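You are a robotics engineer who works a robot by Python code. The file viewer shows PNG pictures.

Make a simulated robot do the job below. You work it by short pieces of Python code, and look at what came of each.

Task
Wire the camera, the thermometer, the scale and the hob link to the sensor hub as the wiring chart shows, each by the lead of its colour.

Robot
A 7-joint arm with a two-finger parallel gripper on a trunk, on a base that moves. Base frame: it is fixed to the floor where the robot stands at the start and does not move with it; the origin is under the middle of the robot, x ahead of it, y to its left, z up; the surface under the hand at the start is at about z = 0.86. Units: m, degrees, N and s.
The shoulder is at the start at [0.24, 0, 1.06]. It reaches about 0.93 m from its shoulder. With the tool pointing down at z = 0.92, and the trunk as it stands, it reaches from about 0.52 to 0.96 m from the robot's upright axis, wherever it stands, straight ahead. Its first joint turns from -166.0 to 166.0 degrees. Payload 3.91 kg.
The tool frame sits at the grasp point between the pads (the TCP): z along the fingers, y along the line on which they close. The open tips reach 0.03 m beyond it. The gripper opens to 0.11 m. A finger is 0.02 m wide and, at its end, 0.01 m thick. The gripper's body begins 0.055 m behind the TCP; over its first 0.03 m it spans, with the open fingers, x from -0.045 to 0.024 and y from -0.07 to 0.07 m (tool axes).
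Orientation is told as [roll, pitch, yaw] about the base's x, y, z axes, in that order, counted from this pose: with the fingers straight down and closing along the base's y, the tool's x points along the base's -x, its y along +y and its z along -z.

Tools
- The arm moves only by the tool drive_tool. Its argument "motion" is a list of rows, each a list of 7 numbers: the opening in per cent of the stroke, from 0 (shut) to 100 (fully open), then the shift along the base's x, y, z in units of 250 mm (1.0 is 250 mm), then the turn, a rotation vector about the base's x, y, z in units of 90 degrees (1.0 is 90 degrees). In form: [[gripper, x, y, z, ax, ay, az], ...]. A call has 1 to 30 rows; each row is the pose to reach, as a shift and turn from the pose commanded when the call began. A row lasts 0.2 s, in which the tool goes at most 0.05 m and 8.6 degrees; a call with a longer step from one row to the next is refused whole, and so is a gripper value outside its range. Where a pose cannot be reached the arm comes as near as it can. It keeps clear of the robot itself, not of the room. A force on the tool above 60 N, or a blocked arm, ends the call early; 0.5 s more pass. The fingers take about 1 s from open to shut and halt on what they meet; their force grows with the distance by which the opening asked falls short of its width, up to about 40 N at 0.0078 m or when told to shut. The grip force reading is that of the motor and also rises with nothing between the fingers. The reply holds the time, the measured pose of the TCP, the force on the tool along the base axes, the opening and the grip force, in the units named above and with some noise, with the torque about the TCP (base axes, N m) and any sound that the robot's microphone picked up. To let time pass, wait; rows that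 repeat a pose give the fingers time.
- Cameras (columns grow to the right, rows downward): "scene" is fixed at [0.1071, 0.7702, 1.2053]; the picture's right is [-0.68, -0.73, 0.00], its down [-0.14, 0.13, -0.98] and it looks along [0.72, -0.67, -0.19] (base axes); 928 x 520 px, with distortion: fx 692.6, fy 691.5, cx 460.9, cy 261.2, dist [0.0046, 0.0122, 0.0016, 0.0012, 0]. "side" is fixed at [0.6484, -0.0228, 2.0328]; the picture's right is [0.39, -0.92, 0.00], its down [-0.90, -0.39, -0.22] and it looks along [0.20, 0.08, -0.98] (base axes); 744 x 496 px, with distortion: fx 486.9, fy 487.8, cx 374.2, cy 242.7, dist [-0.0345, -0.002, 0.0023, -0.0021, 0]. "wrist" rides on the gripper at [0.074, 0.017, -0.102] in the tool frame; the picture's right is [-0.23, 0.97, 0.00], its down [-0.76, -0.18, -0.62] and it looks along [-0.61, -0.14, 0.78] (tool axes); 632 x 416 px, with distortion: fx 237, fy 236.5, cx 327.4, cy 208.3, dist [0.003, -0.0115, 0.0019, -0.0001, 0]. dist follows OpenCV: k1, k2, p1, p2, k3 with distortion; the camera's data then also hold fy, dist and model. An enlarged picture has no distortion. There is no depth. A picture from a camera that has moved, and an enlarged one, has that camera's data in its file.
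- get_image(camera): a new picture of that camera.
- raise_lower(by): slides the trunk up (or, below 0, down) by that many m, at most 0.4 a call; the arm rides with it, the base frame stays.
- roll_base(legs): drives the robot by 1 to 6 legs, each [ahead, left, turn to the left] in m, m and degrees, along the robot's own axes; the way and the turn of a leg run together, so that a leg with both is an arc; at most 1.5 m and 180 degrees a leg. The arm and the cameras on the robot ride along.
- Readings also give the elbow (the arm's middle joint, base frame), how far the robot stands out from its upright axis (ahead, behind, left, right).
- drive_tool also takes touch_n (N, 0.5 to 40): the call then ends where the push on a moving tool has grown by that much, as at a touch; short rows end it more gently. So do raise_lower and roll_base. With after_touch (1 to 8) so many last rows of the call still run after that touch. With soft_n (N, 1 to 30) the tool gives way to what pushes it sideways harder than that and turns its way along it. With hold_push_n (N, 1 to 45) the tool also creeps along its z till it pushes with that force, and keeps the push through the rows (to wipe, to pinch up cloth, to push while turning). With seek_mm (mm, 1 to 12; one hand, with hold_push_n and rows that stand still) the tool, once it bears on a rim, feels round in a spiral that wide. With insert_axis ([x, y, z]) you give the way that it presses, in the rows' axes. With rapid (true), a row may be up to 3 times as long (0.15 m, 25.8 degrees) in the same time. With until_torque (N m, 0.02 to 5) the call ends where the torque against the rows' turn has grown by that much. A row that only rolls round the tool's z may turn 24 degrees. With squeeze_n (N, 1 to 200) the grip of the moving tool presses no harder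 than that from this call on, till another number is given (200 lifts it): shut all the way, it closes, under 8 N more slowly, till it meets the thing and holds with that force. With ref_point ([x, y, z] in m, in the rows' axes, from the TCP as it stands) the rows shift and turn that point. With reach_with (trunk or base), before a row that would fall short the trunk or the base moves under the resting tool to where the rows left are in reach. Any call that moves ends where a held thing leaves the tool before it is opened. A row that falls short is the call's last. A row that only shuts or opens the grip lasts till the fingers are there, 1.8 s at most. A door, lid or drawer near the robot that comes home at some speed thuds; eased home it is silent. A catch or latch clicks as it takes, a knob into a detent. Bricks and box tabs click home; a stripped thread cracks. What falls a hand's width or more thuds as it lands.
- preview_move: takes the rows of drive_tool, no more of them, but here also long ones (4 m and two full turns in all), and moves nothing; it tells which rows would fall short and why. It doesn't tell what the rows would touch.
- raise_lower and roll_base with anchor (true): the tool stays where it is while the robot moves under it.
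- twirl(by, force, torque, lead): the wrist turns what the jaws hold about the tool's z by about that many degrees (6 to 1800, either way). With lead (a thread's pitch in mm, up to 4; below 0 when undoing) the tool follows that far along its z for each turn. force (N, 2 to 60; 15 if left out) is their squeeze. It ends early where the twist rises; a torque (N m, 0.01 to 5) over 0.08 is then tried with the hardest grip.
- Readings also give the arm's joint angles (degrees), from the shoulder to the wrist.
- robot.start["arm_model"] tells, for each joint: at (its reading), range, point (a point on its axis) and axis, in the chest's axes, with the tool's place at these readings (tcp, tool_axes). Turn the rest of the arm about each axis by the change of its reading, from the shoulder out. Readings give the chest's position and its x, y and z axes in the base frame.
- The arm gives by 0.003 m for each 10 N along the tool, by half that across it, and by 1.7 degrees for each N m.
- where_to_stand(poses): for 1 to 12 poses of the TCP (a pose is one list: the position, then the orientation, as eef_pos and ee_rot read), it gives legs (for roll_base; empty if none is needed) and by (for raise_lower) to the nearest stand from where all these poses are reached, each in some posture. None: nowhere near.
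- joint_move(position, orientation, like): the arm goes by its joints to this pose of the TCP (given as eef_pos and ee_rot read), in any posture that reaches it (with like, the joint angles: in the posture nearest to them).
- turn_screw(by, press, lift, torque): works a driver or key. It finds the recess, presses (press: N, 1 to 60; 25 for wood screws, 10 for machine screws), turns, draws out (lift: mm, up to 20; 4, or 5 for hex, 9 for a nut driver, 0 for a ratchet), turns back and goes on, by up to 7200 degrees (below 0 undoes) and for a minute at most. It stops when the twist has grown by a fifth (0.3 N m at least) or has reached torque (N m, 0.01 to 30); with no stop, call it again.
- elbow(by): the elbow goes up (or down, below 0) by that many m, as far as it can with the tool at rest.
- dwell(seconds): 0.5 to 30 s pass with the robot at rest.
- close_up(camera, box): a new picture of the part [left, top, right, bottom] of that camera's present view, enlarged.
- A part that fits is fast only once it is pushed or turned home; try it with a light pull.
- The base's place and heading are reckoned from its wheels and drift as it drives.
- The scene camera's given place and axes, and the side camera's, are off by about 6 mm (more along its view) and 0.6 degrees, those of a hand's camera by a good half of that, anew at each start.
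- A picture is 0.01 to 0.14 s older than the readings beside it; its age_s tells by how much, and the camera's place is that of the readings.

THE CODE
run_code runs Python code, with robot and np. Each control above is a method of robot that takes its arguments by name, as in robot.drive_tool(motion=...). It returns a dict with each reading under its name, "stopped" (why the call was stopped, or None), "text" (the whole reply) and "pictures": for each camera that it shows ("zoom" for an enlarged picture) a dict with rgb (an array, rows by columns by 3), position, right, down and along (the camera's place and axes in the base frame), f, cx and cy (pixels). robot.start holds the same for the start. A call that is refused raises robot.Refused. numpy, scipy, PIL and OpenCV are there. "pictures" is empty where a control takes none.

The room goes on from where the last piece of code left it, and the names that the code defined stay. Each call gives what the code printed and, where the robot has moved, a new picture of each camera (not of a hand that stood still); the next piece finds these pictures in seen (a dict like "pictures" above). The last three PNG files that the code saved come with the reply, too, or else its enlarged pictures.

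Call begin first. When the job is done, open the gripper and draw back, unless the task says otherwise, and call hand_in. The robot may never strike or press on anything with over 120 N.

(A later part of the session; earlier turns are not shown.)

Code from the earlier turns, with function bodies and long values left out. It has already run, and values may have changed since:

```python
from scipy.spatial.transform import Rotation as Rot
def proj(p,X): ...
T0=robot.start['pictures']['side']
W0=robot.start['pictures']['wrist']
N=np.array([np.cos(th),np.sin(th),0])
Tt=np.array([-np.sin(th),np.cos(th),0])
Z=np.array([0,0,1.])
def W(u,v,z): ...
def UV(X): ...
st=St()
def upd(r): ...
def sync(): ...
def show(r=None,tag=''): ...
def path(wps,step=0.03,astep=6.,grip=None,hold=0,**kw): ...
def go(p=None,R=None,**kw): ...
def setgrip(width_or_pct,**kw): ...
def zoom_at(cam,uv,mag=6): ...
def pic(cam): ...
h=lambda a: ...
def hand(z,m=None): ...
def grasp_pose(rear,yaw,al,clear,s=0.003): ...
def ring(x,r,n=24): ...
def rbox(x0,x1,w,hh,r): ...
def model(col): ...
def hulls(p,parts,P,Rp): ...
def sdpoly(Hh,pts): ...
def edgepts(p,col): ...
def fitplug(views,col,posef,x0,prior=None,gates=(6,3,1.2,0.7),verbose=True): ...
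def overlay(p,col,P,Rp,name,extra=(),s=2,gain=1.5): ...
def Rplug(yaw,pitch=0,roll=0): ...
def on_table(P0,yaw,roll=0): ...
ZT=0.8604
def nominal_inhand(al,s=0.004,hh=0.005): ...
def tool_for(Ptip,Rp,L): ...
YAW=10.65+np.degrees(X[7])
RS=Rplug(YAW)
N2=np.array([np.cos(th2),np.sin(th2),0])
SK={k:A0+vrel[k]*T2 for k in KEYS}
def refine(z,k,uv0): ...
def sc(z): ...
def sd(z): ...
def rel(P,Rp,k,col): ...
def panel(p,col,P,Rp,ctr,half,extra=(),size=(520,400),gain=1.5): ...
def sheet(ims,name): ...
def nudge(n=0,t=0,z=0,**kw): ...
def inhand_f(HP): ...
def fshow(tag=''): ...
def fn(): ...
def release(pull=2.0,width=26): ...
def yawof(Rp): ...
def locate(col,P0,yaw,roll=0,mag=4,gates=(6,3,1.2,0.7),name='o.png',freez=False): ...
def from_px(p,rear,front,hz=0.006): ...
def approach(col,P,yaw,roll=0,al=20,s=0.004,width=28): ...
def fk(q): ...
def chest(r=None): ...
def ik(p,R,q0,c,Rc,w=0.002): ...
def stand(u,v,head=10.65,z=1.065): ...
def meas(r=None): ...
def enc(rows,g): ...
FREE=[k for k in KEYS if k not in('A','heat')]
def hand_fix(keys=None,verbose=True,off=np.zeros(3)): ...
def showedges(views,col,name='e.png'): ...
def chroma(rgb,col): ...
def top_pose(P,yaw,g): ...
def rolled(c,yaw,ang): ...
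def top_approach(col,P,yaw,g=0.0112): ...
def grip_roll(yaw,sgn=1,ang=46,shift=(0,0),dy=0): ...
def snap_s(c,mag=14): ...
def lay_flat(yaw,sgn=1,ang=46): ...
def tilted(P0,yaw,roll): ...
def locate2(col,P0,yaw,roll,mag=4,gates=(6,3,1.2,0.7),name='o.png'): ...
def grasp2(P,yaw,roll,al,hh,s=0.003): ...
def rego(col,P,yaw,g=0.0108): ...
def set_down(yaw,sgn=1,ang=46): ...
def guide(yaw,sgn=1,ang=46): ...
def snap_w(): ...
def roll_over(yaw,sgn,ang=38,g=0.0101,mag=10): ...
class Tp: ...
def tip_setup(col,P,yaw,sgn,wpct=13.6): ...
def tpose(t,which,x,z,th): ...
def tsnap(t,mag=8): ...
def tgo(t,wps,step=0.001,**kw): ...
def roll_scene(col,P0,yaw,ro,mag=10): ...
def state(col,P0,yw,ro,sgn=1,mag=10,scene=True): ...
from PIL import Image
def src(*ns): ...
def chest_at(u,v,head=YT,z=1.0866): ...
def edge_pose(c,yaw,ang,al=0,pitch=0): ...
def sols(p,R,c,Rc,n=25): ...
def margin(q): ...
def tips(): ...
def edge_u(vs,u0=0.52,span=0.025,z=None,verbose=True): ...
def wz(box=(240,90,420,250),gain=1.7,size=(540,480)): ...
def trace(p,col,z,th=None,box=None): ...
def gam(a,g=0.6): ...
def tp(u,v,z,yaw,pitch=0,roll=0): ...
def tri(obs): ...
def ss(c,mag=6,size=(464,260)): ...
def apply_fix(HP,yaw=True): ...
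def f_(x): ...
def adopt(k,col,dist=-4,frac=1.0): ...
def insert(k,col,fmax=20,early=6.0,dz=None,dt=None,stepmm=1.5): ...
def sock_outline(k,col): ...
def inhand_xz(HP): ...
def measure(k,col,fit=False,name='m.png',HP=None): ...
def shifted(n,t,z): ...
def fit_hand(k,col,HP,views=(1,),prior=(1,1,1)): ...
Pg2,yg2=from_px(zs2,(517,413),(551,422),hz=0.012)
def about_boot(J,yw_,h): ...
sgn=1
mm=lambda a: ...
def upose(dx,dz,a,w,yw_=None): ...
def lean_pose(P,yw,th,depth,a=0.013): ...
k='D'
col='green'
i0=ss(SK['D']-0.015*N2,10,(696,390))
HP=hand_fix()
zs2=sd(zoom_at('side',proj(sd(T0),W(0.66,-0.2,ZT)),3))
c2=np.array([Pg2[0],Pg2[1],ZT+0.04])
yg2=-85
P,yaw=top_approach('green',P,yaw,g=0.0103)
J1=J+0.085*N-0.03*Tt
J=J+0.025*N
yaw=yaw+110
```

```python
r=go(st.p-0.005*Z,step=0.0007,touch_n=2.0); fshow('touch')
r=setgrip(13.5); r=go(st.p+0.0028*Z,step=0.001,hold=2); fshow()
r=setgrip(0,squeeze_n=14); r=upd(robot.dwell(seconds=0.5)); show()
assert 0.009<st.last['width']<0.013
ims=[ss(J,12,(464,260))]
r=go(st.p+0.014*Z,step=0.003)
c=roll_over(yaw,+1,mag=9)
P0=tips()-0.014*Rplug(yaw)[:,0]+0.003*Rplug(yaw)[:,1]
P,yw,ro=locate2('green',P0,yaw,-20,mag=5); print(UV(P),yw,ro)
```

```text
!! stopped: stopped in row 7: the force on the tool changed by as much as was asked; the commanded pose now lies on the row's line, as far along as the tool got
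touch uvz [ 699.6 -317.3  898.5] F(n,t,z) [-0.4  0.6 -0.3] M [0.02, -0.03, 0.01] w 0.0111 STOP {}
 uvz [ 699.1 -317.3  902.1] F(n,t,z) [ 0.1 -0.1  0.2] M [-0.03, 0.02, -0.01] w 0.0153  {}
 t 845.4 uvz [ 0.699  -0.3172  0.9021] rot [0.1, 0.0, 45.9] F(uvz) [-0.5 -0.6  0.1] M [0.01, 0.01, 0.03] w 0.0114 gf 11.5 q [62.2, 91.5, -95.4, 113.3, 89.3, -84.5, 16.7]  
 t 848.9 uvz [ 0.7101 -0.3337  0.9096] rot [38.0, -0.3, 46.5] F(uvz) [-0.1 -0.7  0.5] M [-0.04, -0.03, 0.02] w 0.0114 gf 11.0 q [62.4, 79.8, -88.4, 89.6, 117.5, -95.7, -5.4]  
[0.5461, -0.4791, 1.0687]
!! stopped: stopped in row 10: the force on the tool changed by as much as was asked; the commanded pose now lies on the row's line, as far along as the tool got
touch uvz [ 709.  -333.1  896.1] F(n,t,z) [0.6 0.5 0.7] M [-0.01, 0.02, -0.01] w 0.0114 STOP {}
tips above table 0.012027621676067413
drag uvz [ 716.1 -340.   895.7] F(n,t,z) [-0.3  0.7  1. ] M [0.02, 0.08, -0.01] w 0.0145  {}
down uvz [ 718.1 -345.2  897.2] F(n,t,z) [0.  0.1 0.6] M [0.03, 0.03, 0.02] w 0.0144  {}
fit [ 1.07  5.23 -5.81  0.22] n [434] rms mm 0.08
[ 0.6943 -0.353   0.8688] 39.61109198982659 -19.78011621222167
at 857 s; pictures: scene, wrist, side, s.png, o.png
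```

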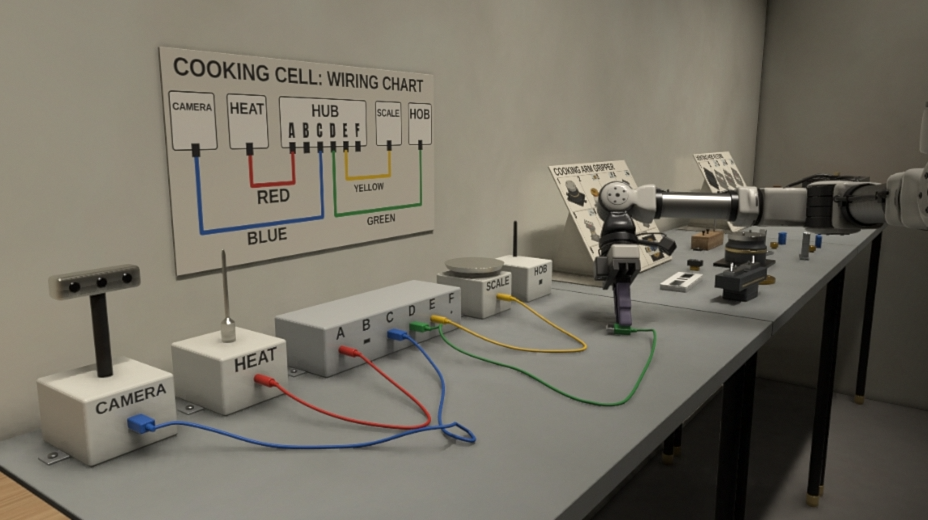

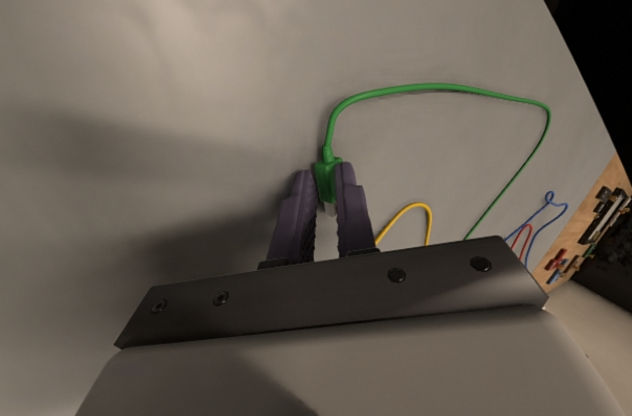

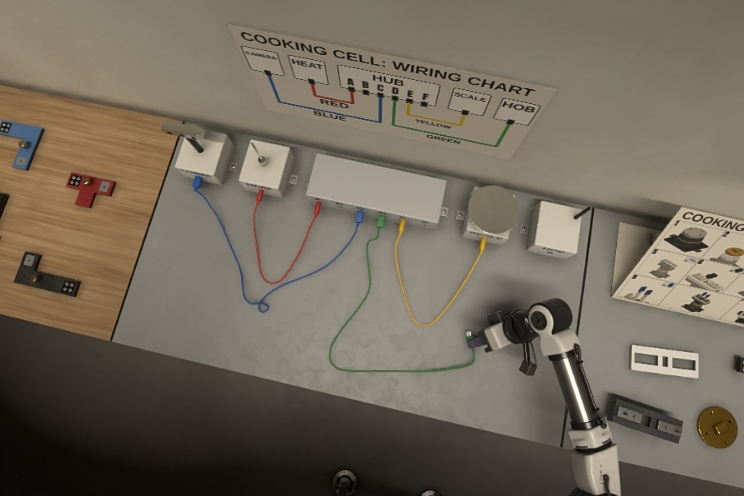

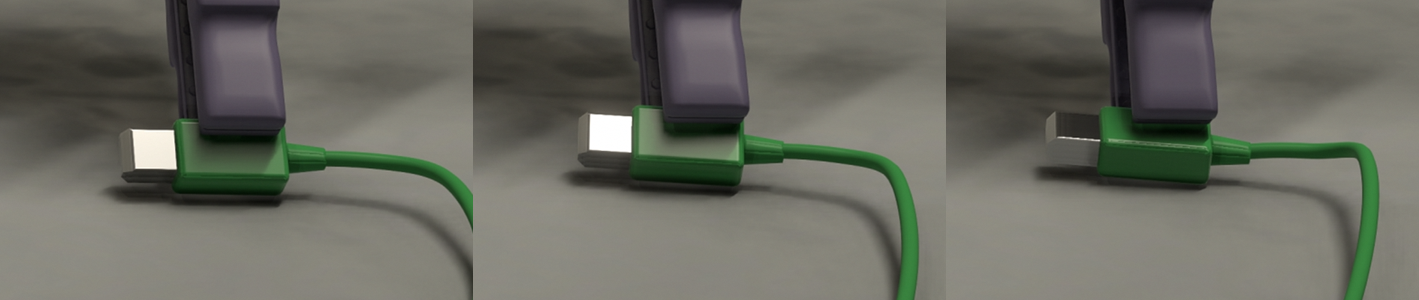

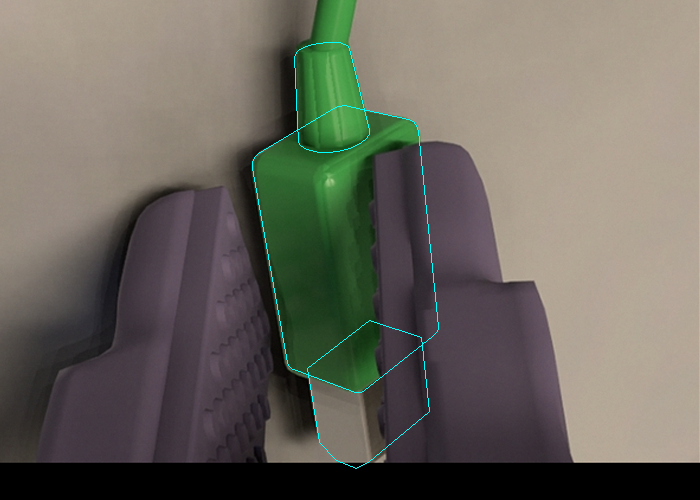

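```python
side=Rplug(yaw)@[0,-sgn,0]
w=0.0144; U0=tips()+w/2*mm(31); print('U height',U0[2]-ZT)
r=path([upose(0.002,-0.0005,24,w)],step=0.001,astep=1.5,hold=1,touch_n=6); fshow('a')
w=0.019
r=path([upose(0.004,-0.001,20,w)],step=0.001,astep=1.5,hold=1,grip=w/0.11*100,touch_n=6); fshow('b')
r=path([upose(0.005,-0.0028,18,w)],step=0.0007,astep=1.5,hold=2,touch_n=3); fshow('c')
r=upd(robot.dwell(seconds=8)); fshow('held'); ims=[ss(J,12,(464,260))]
P,yw,ro=locate2('green',P+0.003*side,yw,-5,mag=5); print(UV(P),yw,ro)
r=go(st.p+0.008*Z,step=0.0005,hold=2); ims.append(ss(J,12,(464,260)))
r=go(st.p+0.008*Z,step=0.0005,hold=2); ims.append(ss(J,12,(464,260)))
P,yw,ro=locate2('green',P-0.003*side,yw,-30,mag=5); print(UV(P),yw,ro)
sheet(ims,'s.png')
```

```text
U height 0.013765415468432907
a uvz [ 718.8 -344.5  900. ] F(n,t,z) [ 0.2 -0.5  1.4] M [0.0, 0.01, -0.01] w 0.0143  {}
b uvz [ 721.  -346.7  898.8] F(n,t,z) [-0.2 -0.3  0. ] M [0.02, -0.01, 0.02] w 0.0196  {}
c uvz [ 719.2 -346.2  897.5] F(n,t,z) [0.2 0.6 1. ] M [0.03, 0.0, 0.02] w 0.0197  {}
held uvz [ 719.4 -346.5  897.5] F(n,t,z) [-0.2  0.2  1. ] M [0.01, 0.02, -0.05] w 0.0197  {}
fit [ -1.68  -0.48 -12.27   5.  ] n [470] rms mm 0.19
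[ 0.6943 -0.3556  0.8664] 27.342109300555272 -0.002667572232971871
fit [  1.66   1.49   4.04 -18.42] n [445] rms mm 0.17
[ 0.6945 -0.352   0.8704] 31.382186128399837 -48.41752921257249
at 876 s; pictures: scene, wrist, side, o.png, s.png
```

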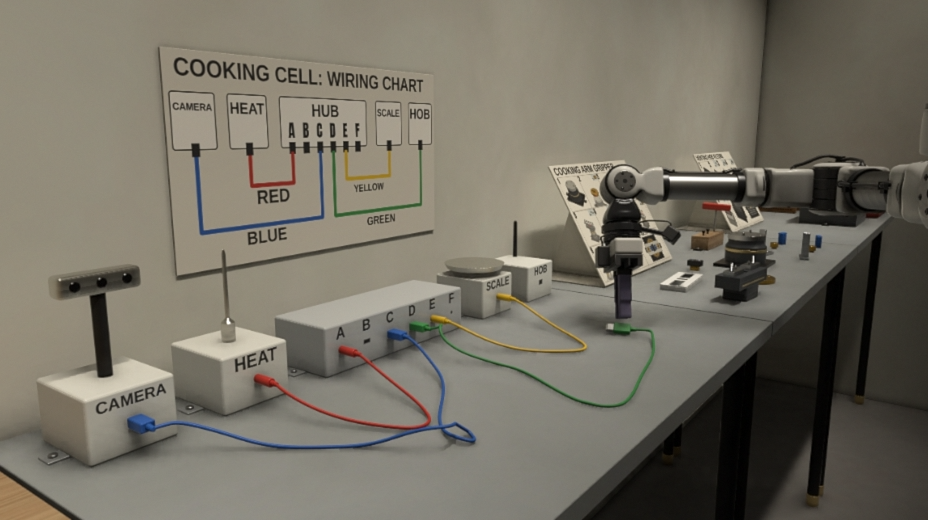

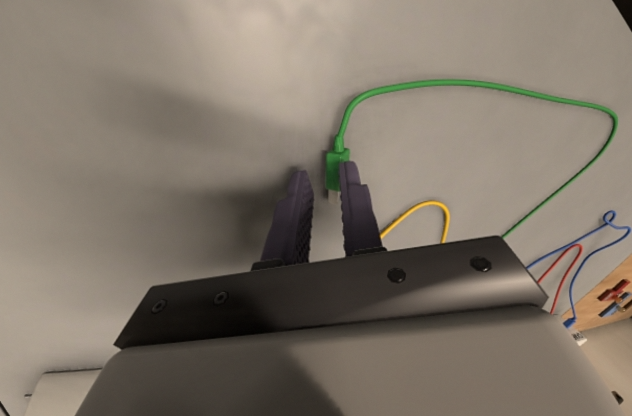

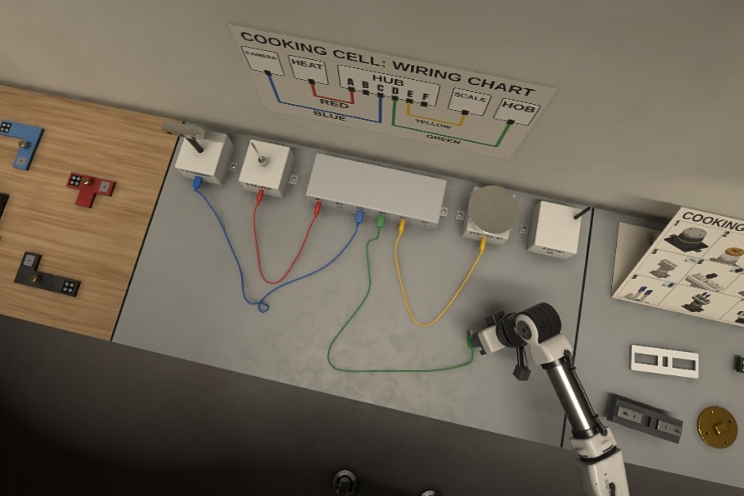

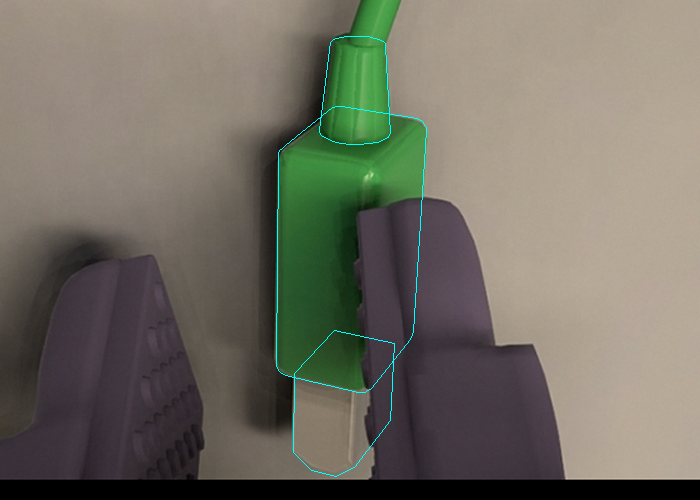

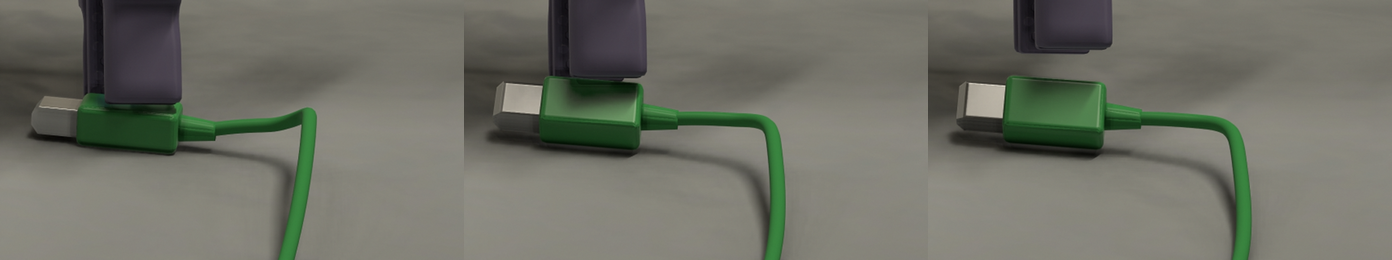

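```python
def tilt_fixed(P0,yaw,roll):
    hz=0.006*abs(np.cos(np.radians(roll)))+0.008*abs(np.sin(np.radians(roll)))
    return lambda x:(np.array([P0[0]+x[0]/1000,P0[1]+x[1]/1000,ZT+hz]),Rplug(yaw+x[2],0,roll))
def locate3(col,P0,yaw,roll,mag=5,name='o.png'):
    c=np.array([P0[0],P0[1],ZT+0.009])+0.014*Rplug(yaw)[:,0]; z=hand(zoom_at('wrist',proj(hand(W0),c),mag))
    x,P,Rp=fitplug([z],col,tilt_fixed(P0,yaw,roll),[0,0,0],gates=(5,3,1.5,1.0))
    panel(z,col,P,Rp,P+0.014*Rp[:,0],0.04,size=(700,500)).save(name); return P,yaw+x[2]
th=-17
r=go(st.p+0.010*Z,step=0.004,grip=22)
r=path([lean_pose(P,yw,th,-0.024)],step=0.006,astep=5,hold=2); show()
P,yw=locate3('green',P,yw,ro); print(UV(P),yw)
p,R=lean_pose(P,yw,th,-0.004); pm,_=meas(); dp=p-pm
r=go(st.p+dp,R,step=0.003,hold=1,touch_n=3); fshow()
P,yw=locate3('green',P,yw,ro); pm,Rm=meas(); off=(pm+Rm@[0,0,0.03]-P-0.013*Rplug(yw)[:,0])@Rm*1000; print(UV(P),yw,'tips-centre in tool axes',np.round(off,1))
sheet([ss(J,12,(696,390)),wz((270,110,390,230),size=(390,390))],'s.png')
```

```text
t 879.2 uvz [ 0.7057 -0.312   0.9216] rot [-17.0, -0.1, 32.7] F(uvz) [-0.2 -0.4 -0.2] M [0.0, 0.02, 0.01] w 0.0241 gf 0.0 q [55.8, 99.3, -97.1, 117.0, 82.0, -90.4, 40.4]  
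fit [-0.89  0.68 -0.5 ] n [287] rms mm 0.28
[ 0.6937 -0.3512  0.8704] 30.879549273991486
 uvz [ 704.5 -317.9  904.2] F(n,t,z) [ 0.9 -0.2 -0.4] M [0.01, 0.03, -0.01] w 0.0241  {}
fit [-0.27 -0.43  0.02] n [255] rms mm 0.3
[ 0.6934 -0.3516  0.8704] 30.903977628098495 tips-centre in tool axes [ 0.4 -0.  -5.4]
at 881 s; pictures: scene, wrist, side, o.png, s.png
```

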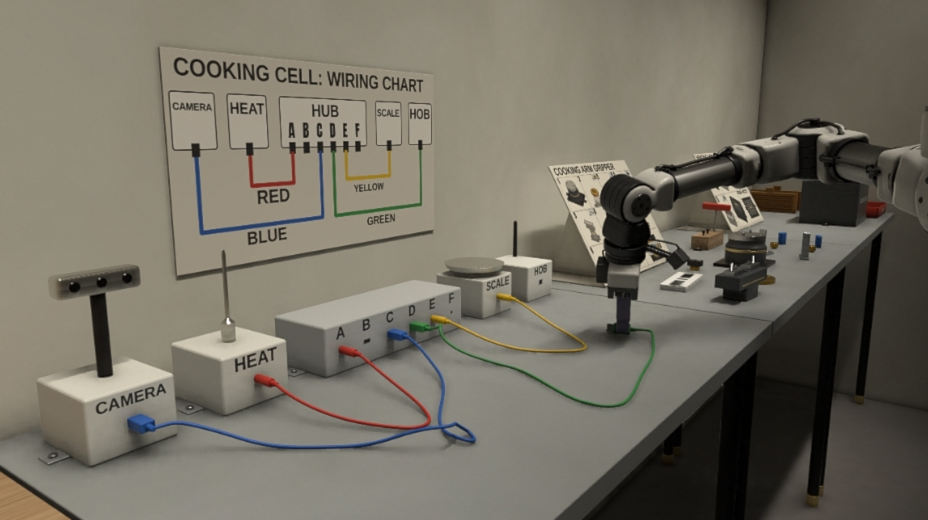

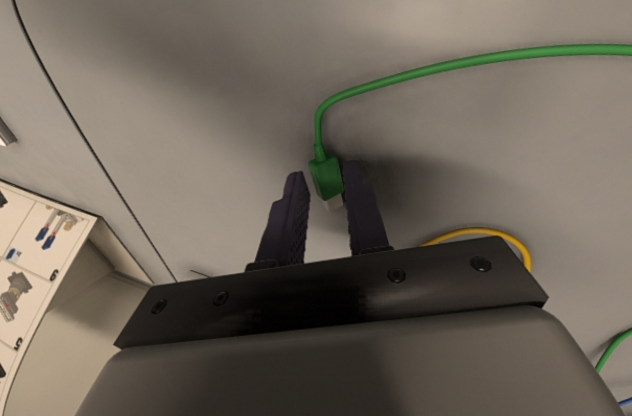

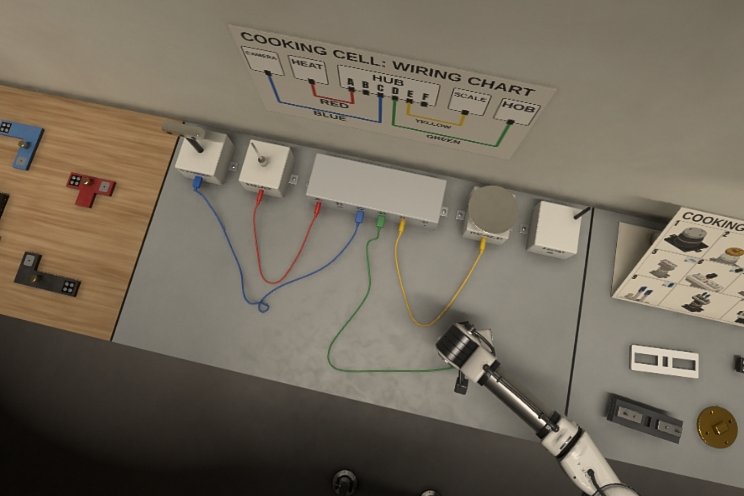

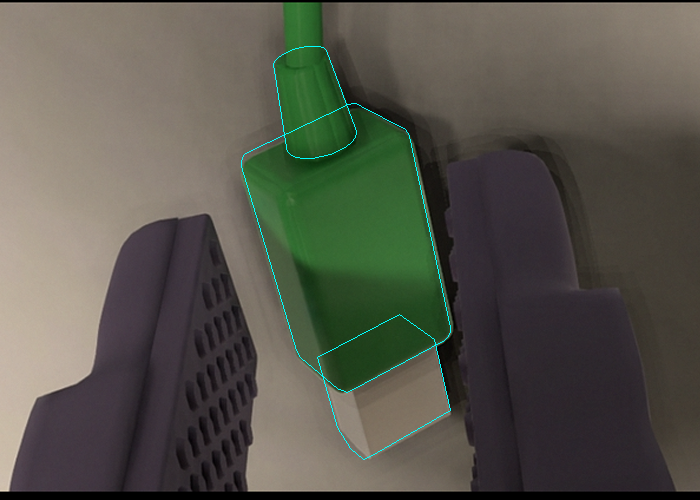

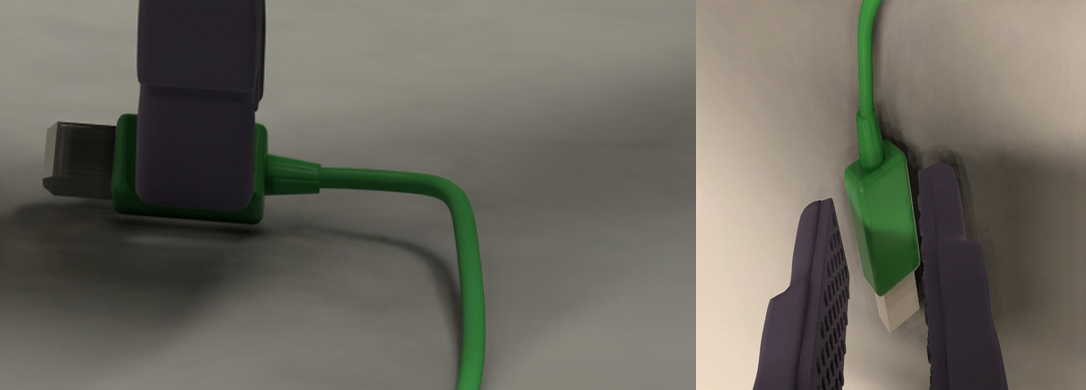

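```python
r=go(st.p+0.014*st.R[:,2],step=0.001,touch_n=2.5); fshow('touch')
r=go(st.p+0.0003*Z,hold=2); fshow(); pm,Rm=meas(); print('tips-centre in tool axes',np.round((pm+Rm@[0,0,0.03]-P-0.013*Rplug(yw)[:,0])@Rm*1000,1))
ims=[wz((270,110,390,230),size=(390,390))]
r=setgrip(0,squeeze_n=10); r=upd(robot.dwell(seconds=1.0)); show()
ims+=[wz((270,110,390,230),size=(390,390)),ss(J,12,(696,390))]; sheet(ims,'s.png')
```

```text
!! stopped: stopped in row 11: the force on the tool changed by as much as was asked; the commanded pose now lies on the row's line, as far along as the tool got
touch uvz [ 705.4 -321.5  895.6] F(n,t,z) [-0.2 -0.2  0.5] M [0.03, 0.02, 0.0] w 0.0241 STOP {}
 uvz [ 705.4 -321.5  895.6] F(n,t,z) [-0.1 -0.5  0. ] M [-0.01, -0.02, -0.03] w 0.0241  {}
tips-centre in tool axes [ 0.9 -1.1  3.9]
 t 886.4 uvz [ 0.7056 -0.3214  0.8956] rot [-17.0, -0.1, 31.8] F(uvz) [0.  0.  0.1] M [0.0, -0.01, -0.04] w 0.0202 gf 6.7 q [56.4, 97.0, -99.8, 116.7, 78.8, -89.1, 41.0]
at 886 s; pictures: scene, wrist, side, s.png
```

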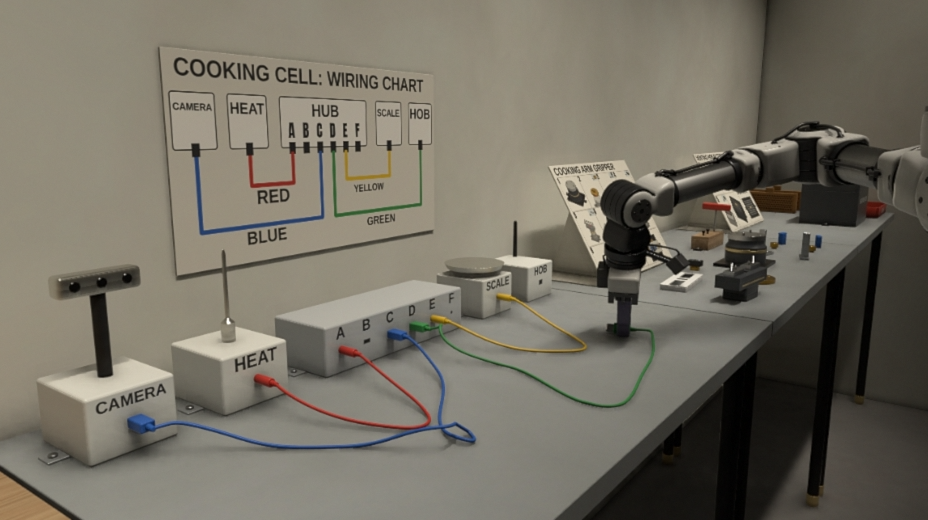

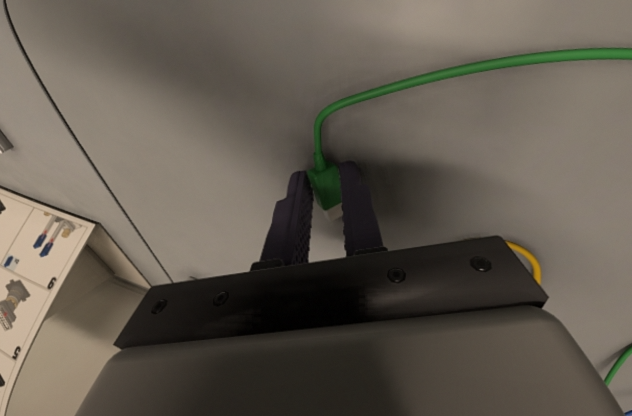

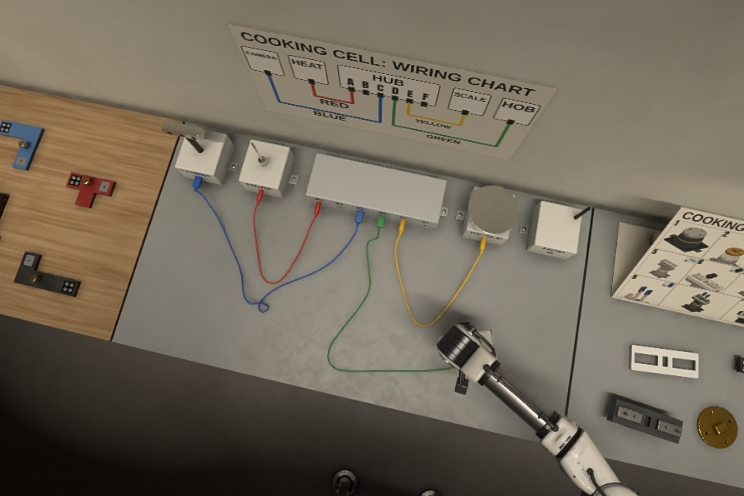

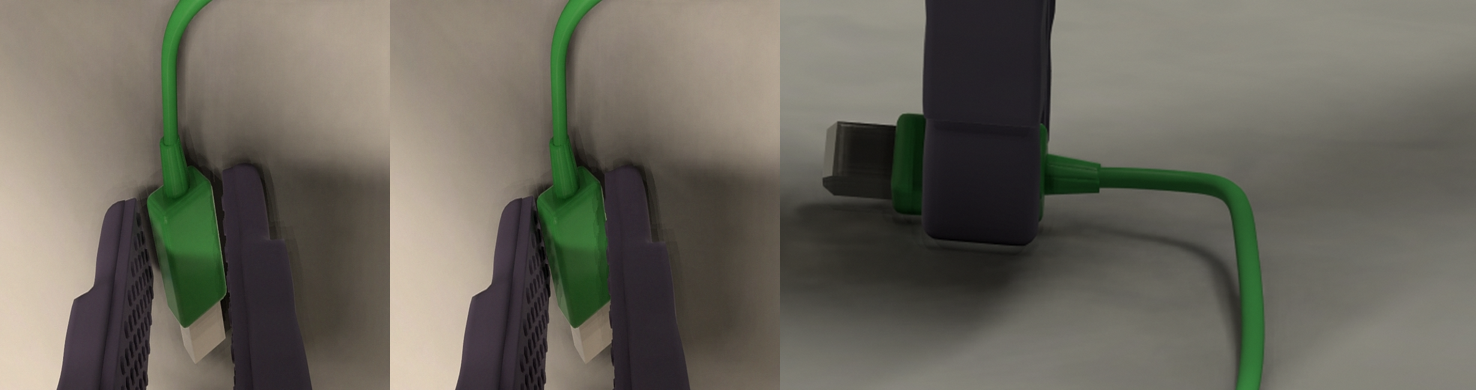

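```python
c=tips(); yt=st.last['ee_rot'][2]+np.degrees(Rot.from_matrix(st.CR).as_rotvec()[2]); print(c[2]-ZT,yt)
r=path([rolled(c+0.0008*Z,yt,-8),rolled(c+0.0005*Z,yt,0)],step=0.002,astep=2,hold=2); show(); ims=[wz((270,110,390,230),size=(300,300))]
lastw=1; 
for i in range(11):
    r=go(st.p-0.001*Z,step=0.0005,hold=2); f=np.array(r['mean force']); print(i,'tips',round((tips()[2]-ZT)*1000,1),'Fz',f[2],'w',r['width'],'gf',r['gripper_force'])
    if i in(3,5): ims.append(wz((270,110,390,230),size=(300,300)))
    if r['stopped'] or f[2]>12 or r['width']<0.0163 or (tips()[2]-ZT<-0.0008 and r['width']>lastw-0.00015): break
    lastw=r['width']
ims+=[wz((270,110,390,230),size=(300,300)),ss(J,12,(535,300))]; sheet(ims,'s.png')
```

```text
0.006810901017160642 30.899231394021925
 t 888.7 uvz [ 0.7087 -0.3284  0.8976] rot [0.1, 0.3, 31.5] F(uvz) [ 0.3 -0.7 -0.1] M [0.01, 0.01, -0.02] w 0.0202 gf 7.2 q [62.5, 91.0, -94.2, 111.1, 89.6, -85.9, 28.7]  
0 tips 6.3 Fz 0.26 w 0.0202 gf 7.4
1 tips 5.3 Fz 0.63 w 0.0202 gf 6.3
2 tips 4.3 Fz 2.41 w 0.0202 gf 6.5
3 tips 3.3 Fz 4.86 w 0.0202 gf 7.1
4 tips 2.3 Fz 5.04 w 0.0202 gf 6.7
5 tips 1.3 Fz 2.92 w 0.0191 gf 8.8
6 tips 0.3 Fz 3.0 w 0.0191 gf 8.4
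7 tips -0.7 Fz 1.16 w 0.0178 gf 10.9
8 tips -1.7 Fz 4.08 w 0.0178 gf 10.4
at 898 s; pictures: scene, wrist, side, s.png
```

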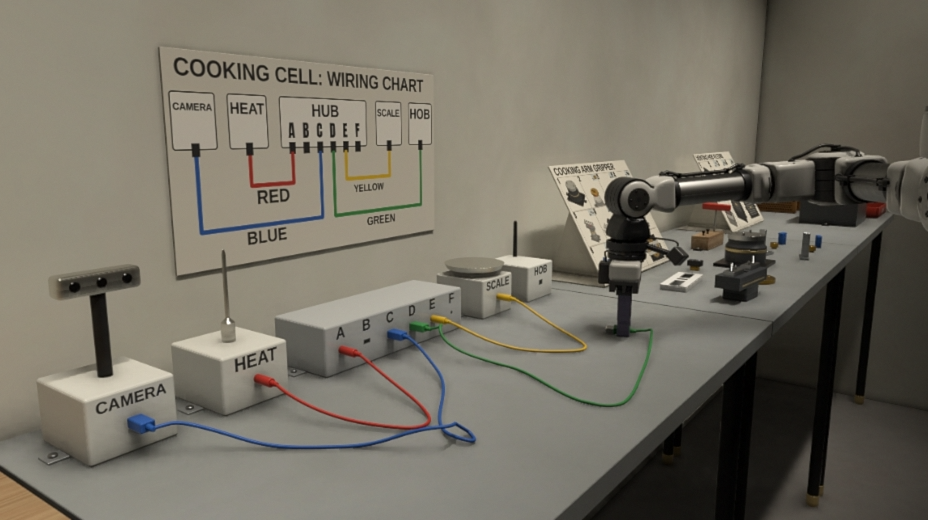

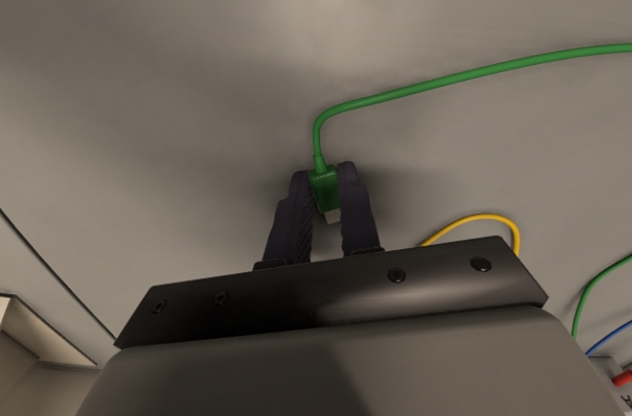

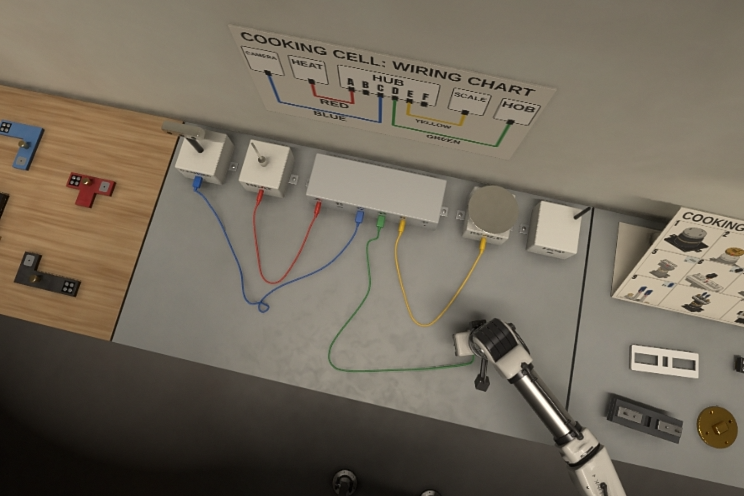

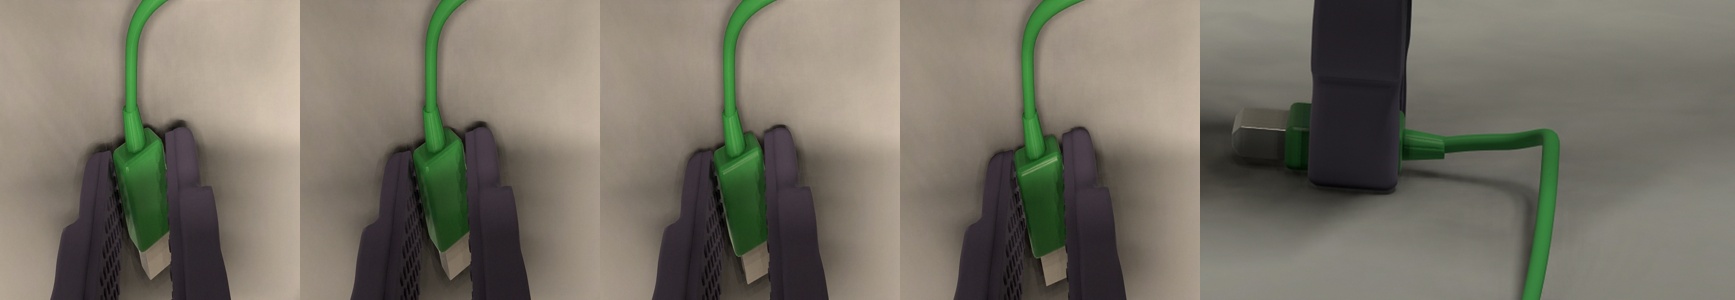

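```python
k='hob'
r=go(st.p+0.004*Z,step=0.001,hold=2)
r=go(st.p+0.001*Z,hold=5,squeeze_n=200); show()
r=go(st.p+0.03*Z,step=0.006)
r=path([tp(0.76,-0.41,0.92,YAW+8,0)],step=0.01,hold=1); show()
r=upd(robot.roll_base(legs=[[0.12,0.02,0]],anchor=True)); sync(); show()
r=path([tp(0.86,-0.46,0.93,YAW,0)],step=0.01,hold=3); show(); print('elbow',UV(r['elbow']))
for i in range(4):
    r=upd(robot.dwell(seconds=10)); print(r['width'],r['gripper_force'])
    if r['width']<0.0163: break
HP=hand_fix()
zw=pic('wrist'); print({k_:np.round(proj(hand(zw),SK[k_])) for k_ in FREE})
Image.fromarray(zw['rgb']).resize((1264,832),Image.LANCZOS).save('o.png')
```

```text
t 900.2 uvz [ 0.709  -0.3285  0.894 ] rot [0.0, 0.2, 31.6] F(uvz) [ 0.5 -0.8 -0.3] M [0.0, 0.04, -0.02] w 0.0173 gf 38.4 q [62.5, 90.5, -94.5, 111.1, 89.0, -85.8, 28.8]  
 t 903.7 uvz [ 0.7654 -0.3886  0.9493] rot [-0.2, 0.2, 19.2] F(uvz) [-0.4  0.5 -0.5] M [0.0, 0.03, -0.02] w 0.0173 gf 38.2 q [61.5, 92.8, -89.9, 97.2, 92.9, -90.1, 28.1]  
 t 906.8 uvz [ 0.7639 -0.3876  0.9487] rot [-0.1, 0.2, 19.5] F(uvz) [ 0.  -0.5 -0.3] M [0.03, -0.02, -0.01] w 0.0173 gf 38.2 q [79.4, 93.7, -88.3, 120.3, 94.2, -89.9, 33.3]  
 t 909.9 uvz [ 0.8649 -0.4377  0.9605] rot [-0.5, 0.0, 11.7] F(uvz) [ 0.2 -1.   0.2] M [-0.03, 0.01, 0.0] w 0.0173 gf 38.7 q [69.4, 94.5, -88.2, 96.8, 94.4, -91.4, 27.7]  
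elbow [ 0.5305 -0.5773  1.1562]
0.0172 37.7
0.0172 38.0
0.0171 37.3
0.0172 37.1
hand fix ['hob'] d uvz mm [ 0.85 -3.01  1.7 ] deg [-0.02 -0.02 -0.02] res [-0.  0.]
{'B': array([349., 210.]), 'F': array([664., 190.]), 'hob': array([317., 242.])}
at 950 s; pictures: scene, wrist, side, o.png
```

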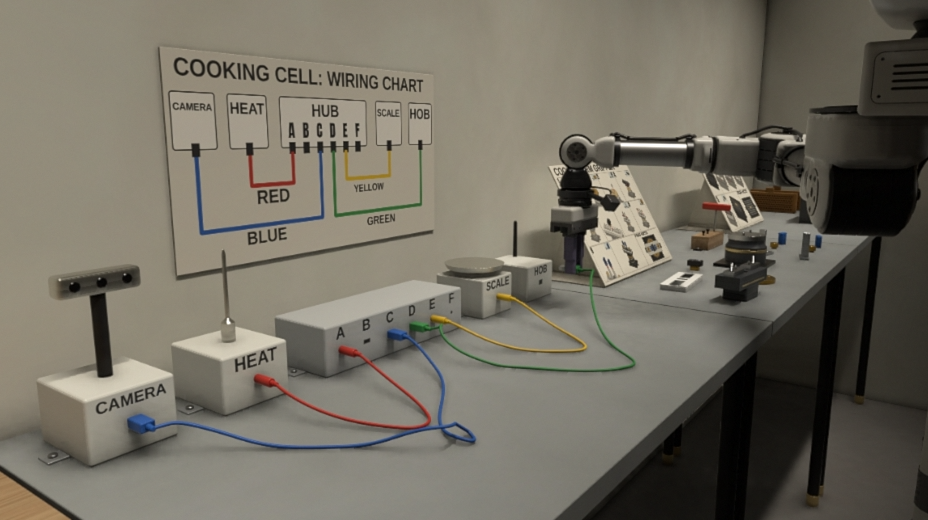

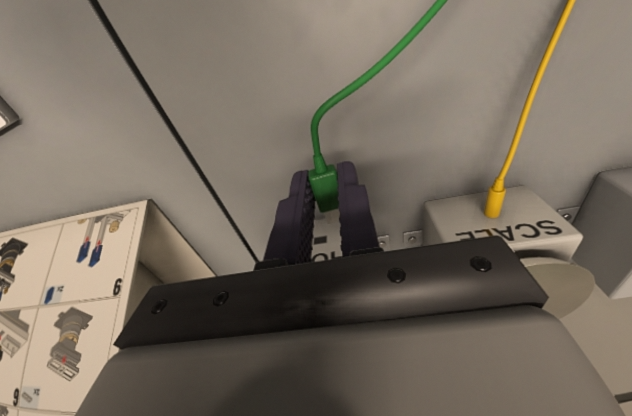

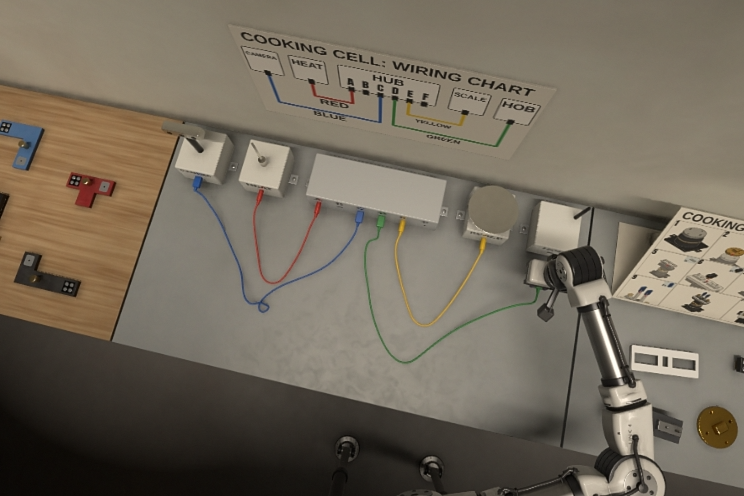

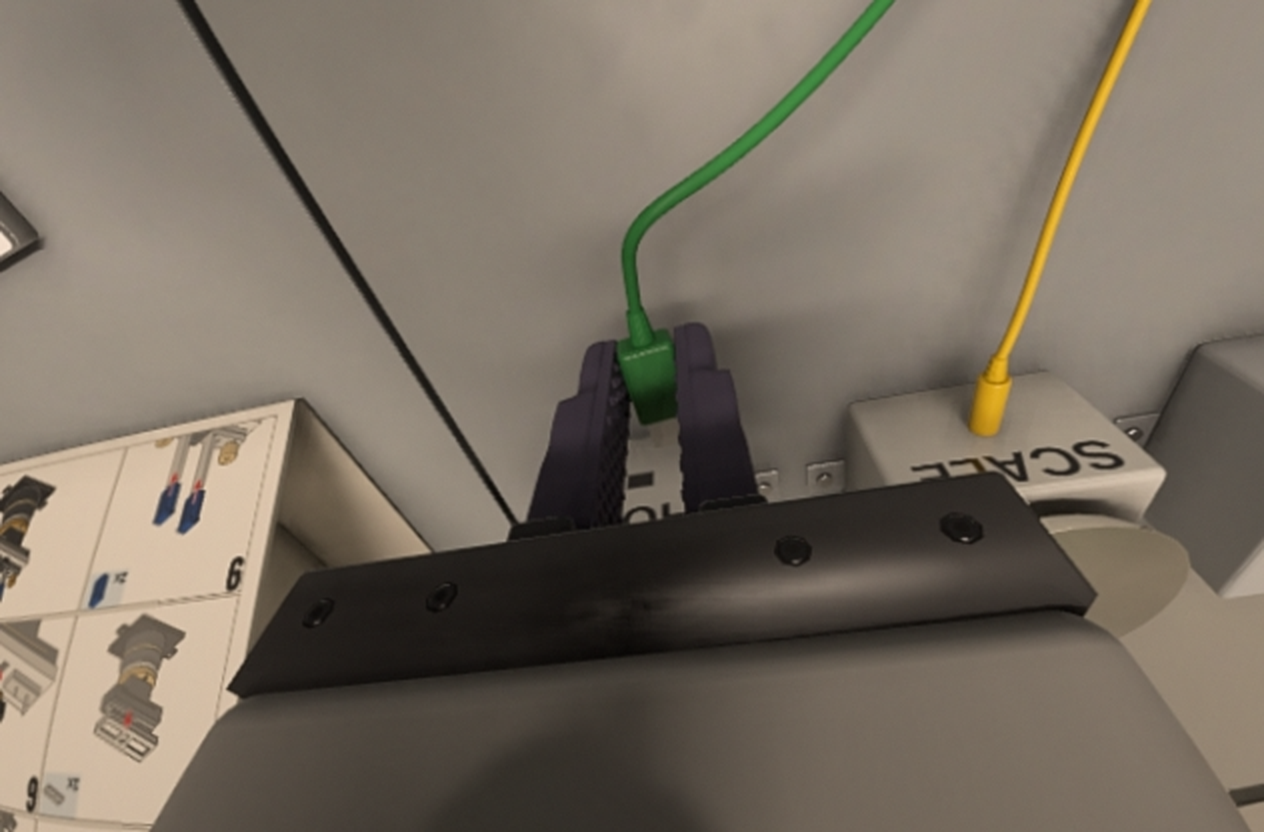

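```python
apply_fix(HP,yaw=False)
r=path([tp(0.87,-0.47,0.895,YAW,0)],step=0.008,hold=2); show()
for i in range(4):
    r=go(st.p,hold=4,squeeze_n=12); a=(r['width'],r['gripper_force'])
    r=go(st.p,hold=6,squeeze_n=200); print(a,(r['width'],r['gripper_force']))
    if r['width']<0.0162: break
wz((270,110,390,230),size=(480,480)).save('o.png')
```

```text
fix: shift uv mm [ 0.8 -3.   0. ] yaw 0.0 dz 1.7
 t 951.4 uvz [ 0.8741 -0.4437  0.9249] rot [-0.5, 0.0, 11.7] F(uvz) [ 0.3  0.4 -0.4] M [0.01, 0.02, -0.01] w 0.0172 gf 36.9 q [68.5, 91.5, -90.7, 94.6, 91.1, -89.4, 26.2]  
(0.0175, 13.6) (0.0157, 39.6)
at 954 s; pictures: scene, wrist, side, o.png
```

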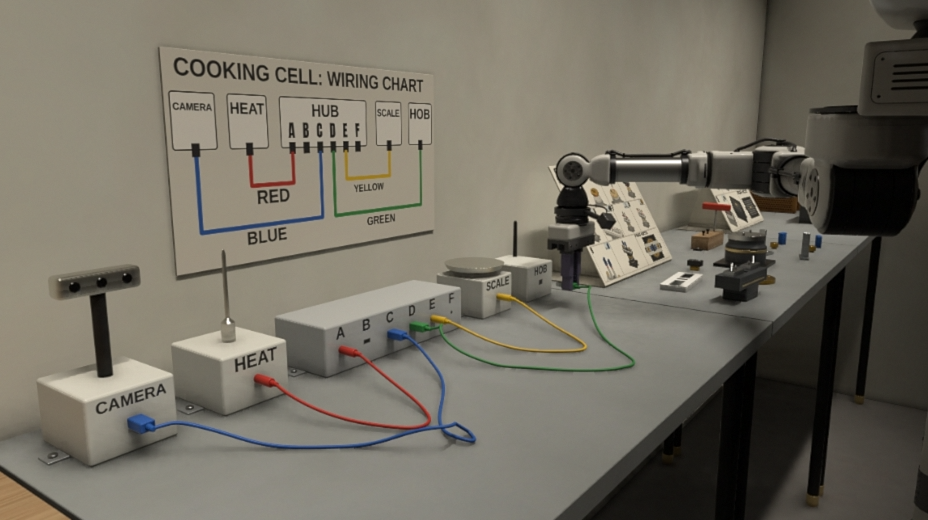

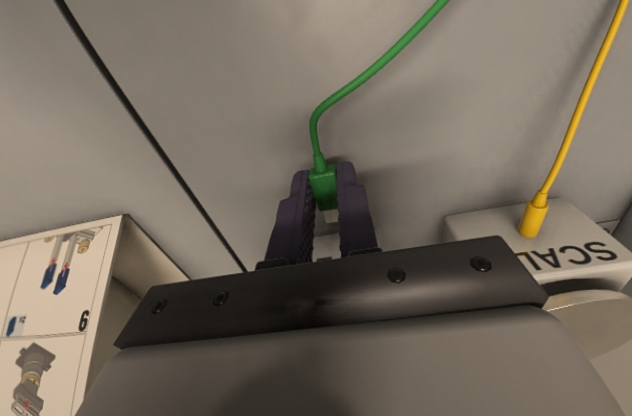

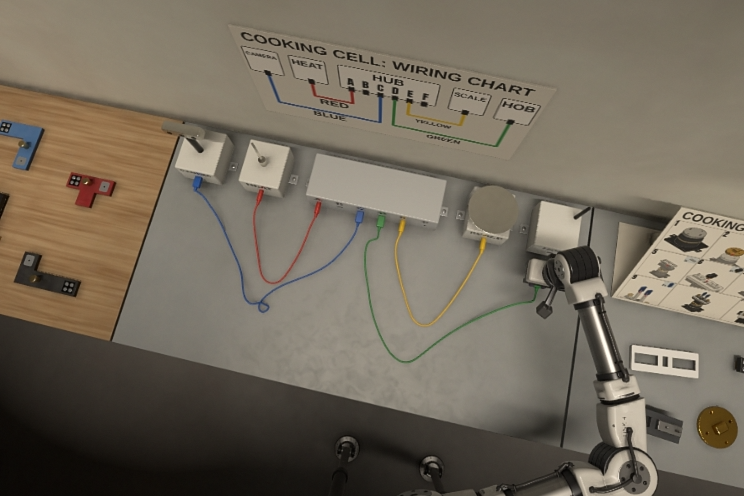

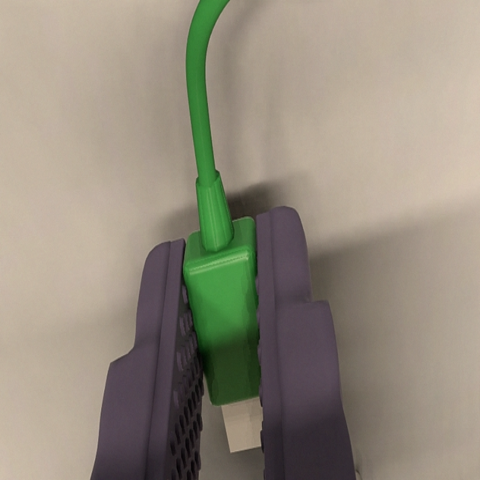

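```python
st.Ph,st.Rh=nominal_inhand(0,0.002,0.0072)
p,R=tool_for(SK[k]-0.018*N2,RS,model(col)[3])
r=go(p,R,step=0.008,hold=3); show()
d,e=measure(k,col,name='o.png')
d,e=measure(k,col,fit=True)
```

```text
t 955.7 uvz [ 0.9073 -0.4644  0.9201] rot [0.1, 0.3, 11.7] F(uvz) [-0.6  0.3 -0.1] M [-0.01, 0.03, 0.0] w 0.0157 gf 39.9 q [64.4, 90.5, -90.5, 84.7, 90.6, -89.8, 20.4]  
hand fix [] d uvz mm [0.  0.  1.3] deg [0. 0. 0.] res []
tip-socket (n,t,z) mm [-18.11   0.12   1.5 ] roll,pitch,yaw [0.1 0.3 0.1]
hand fix [] d uvz mm [0.  0.  1.3] deg [0. 0. 0.] res []
fit [-1.21  0.26] n [214, 45] rms mm 0.24
tip-socket (n,t,z) mm [-16.9    0.12   1.24] roll,pitch,yaw [0.1 0.3 0.1]
at 956 s; pictures: scene, wrist, side, o.png, m.png
```

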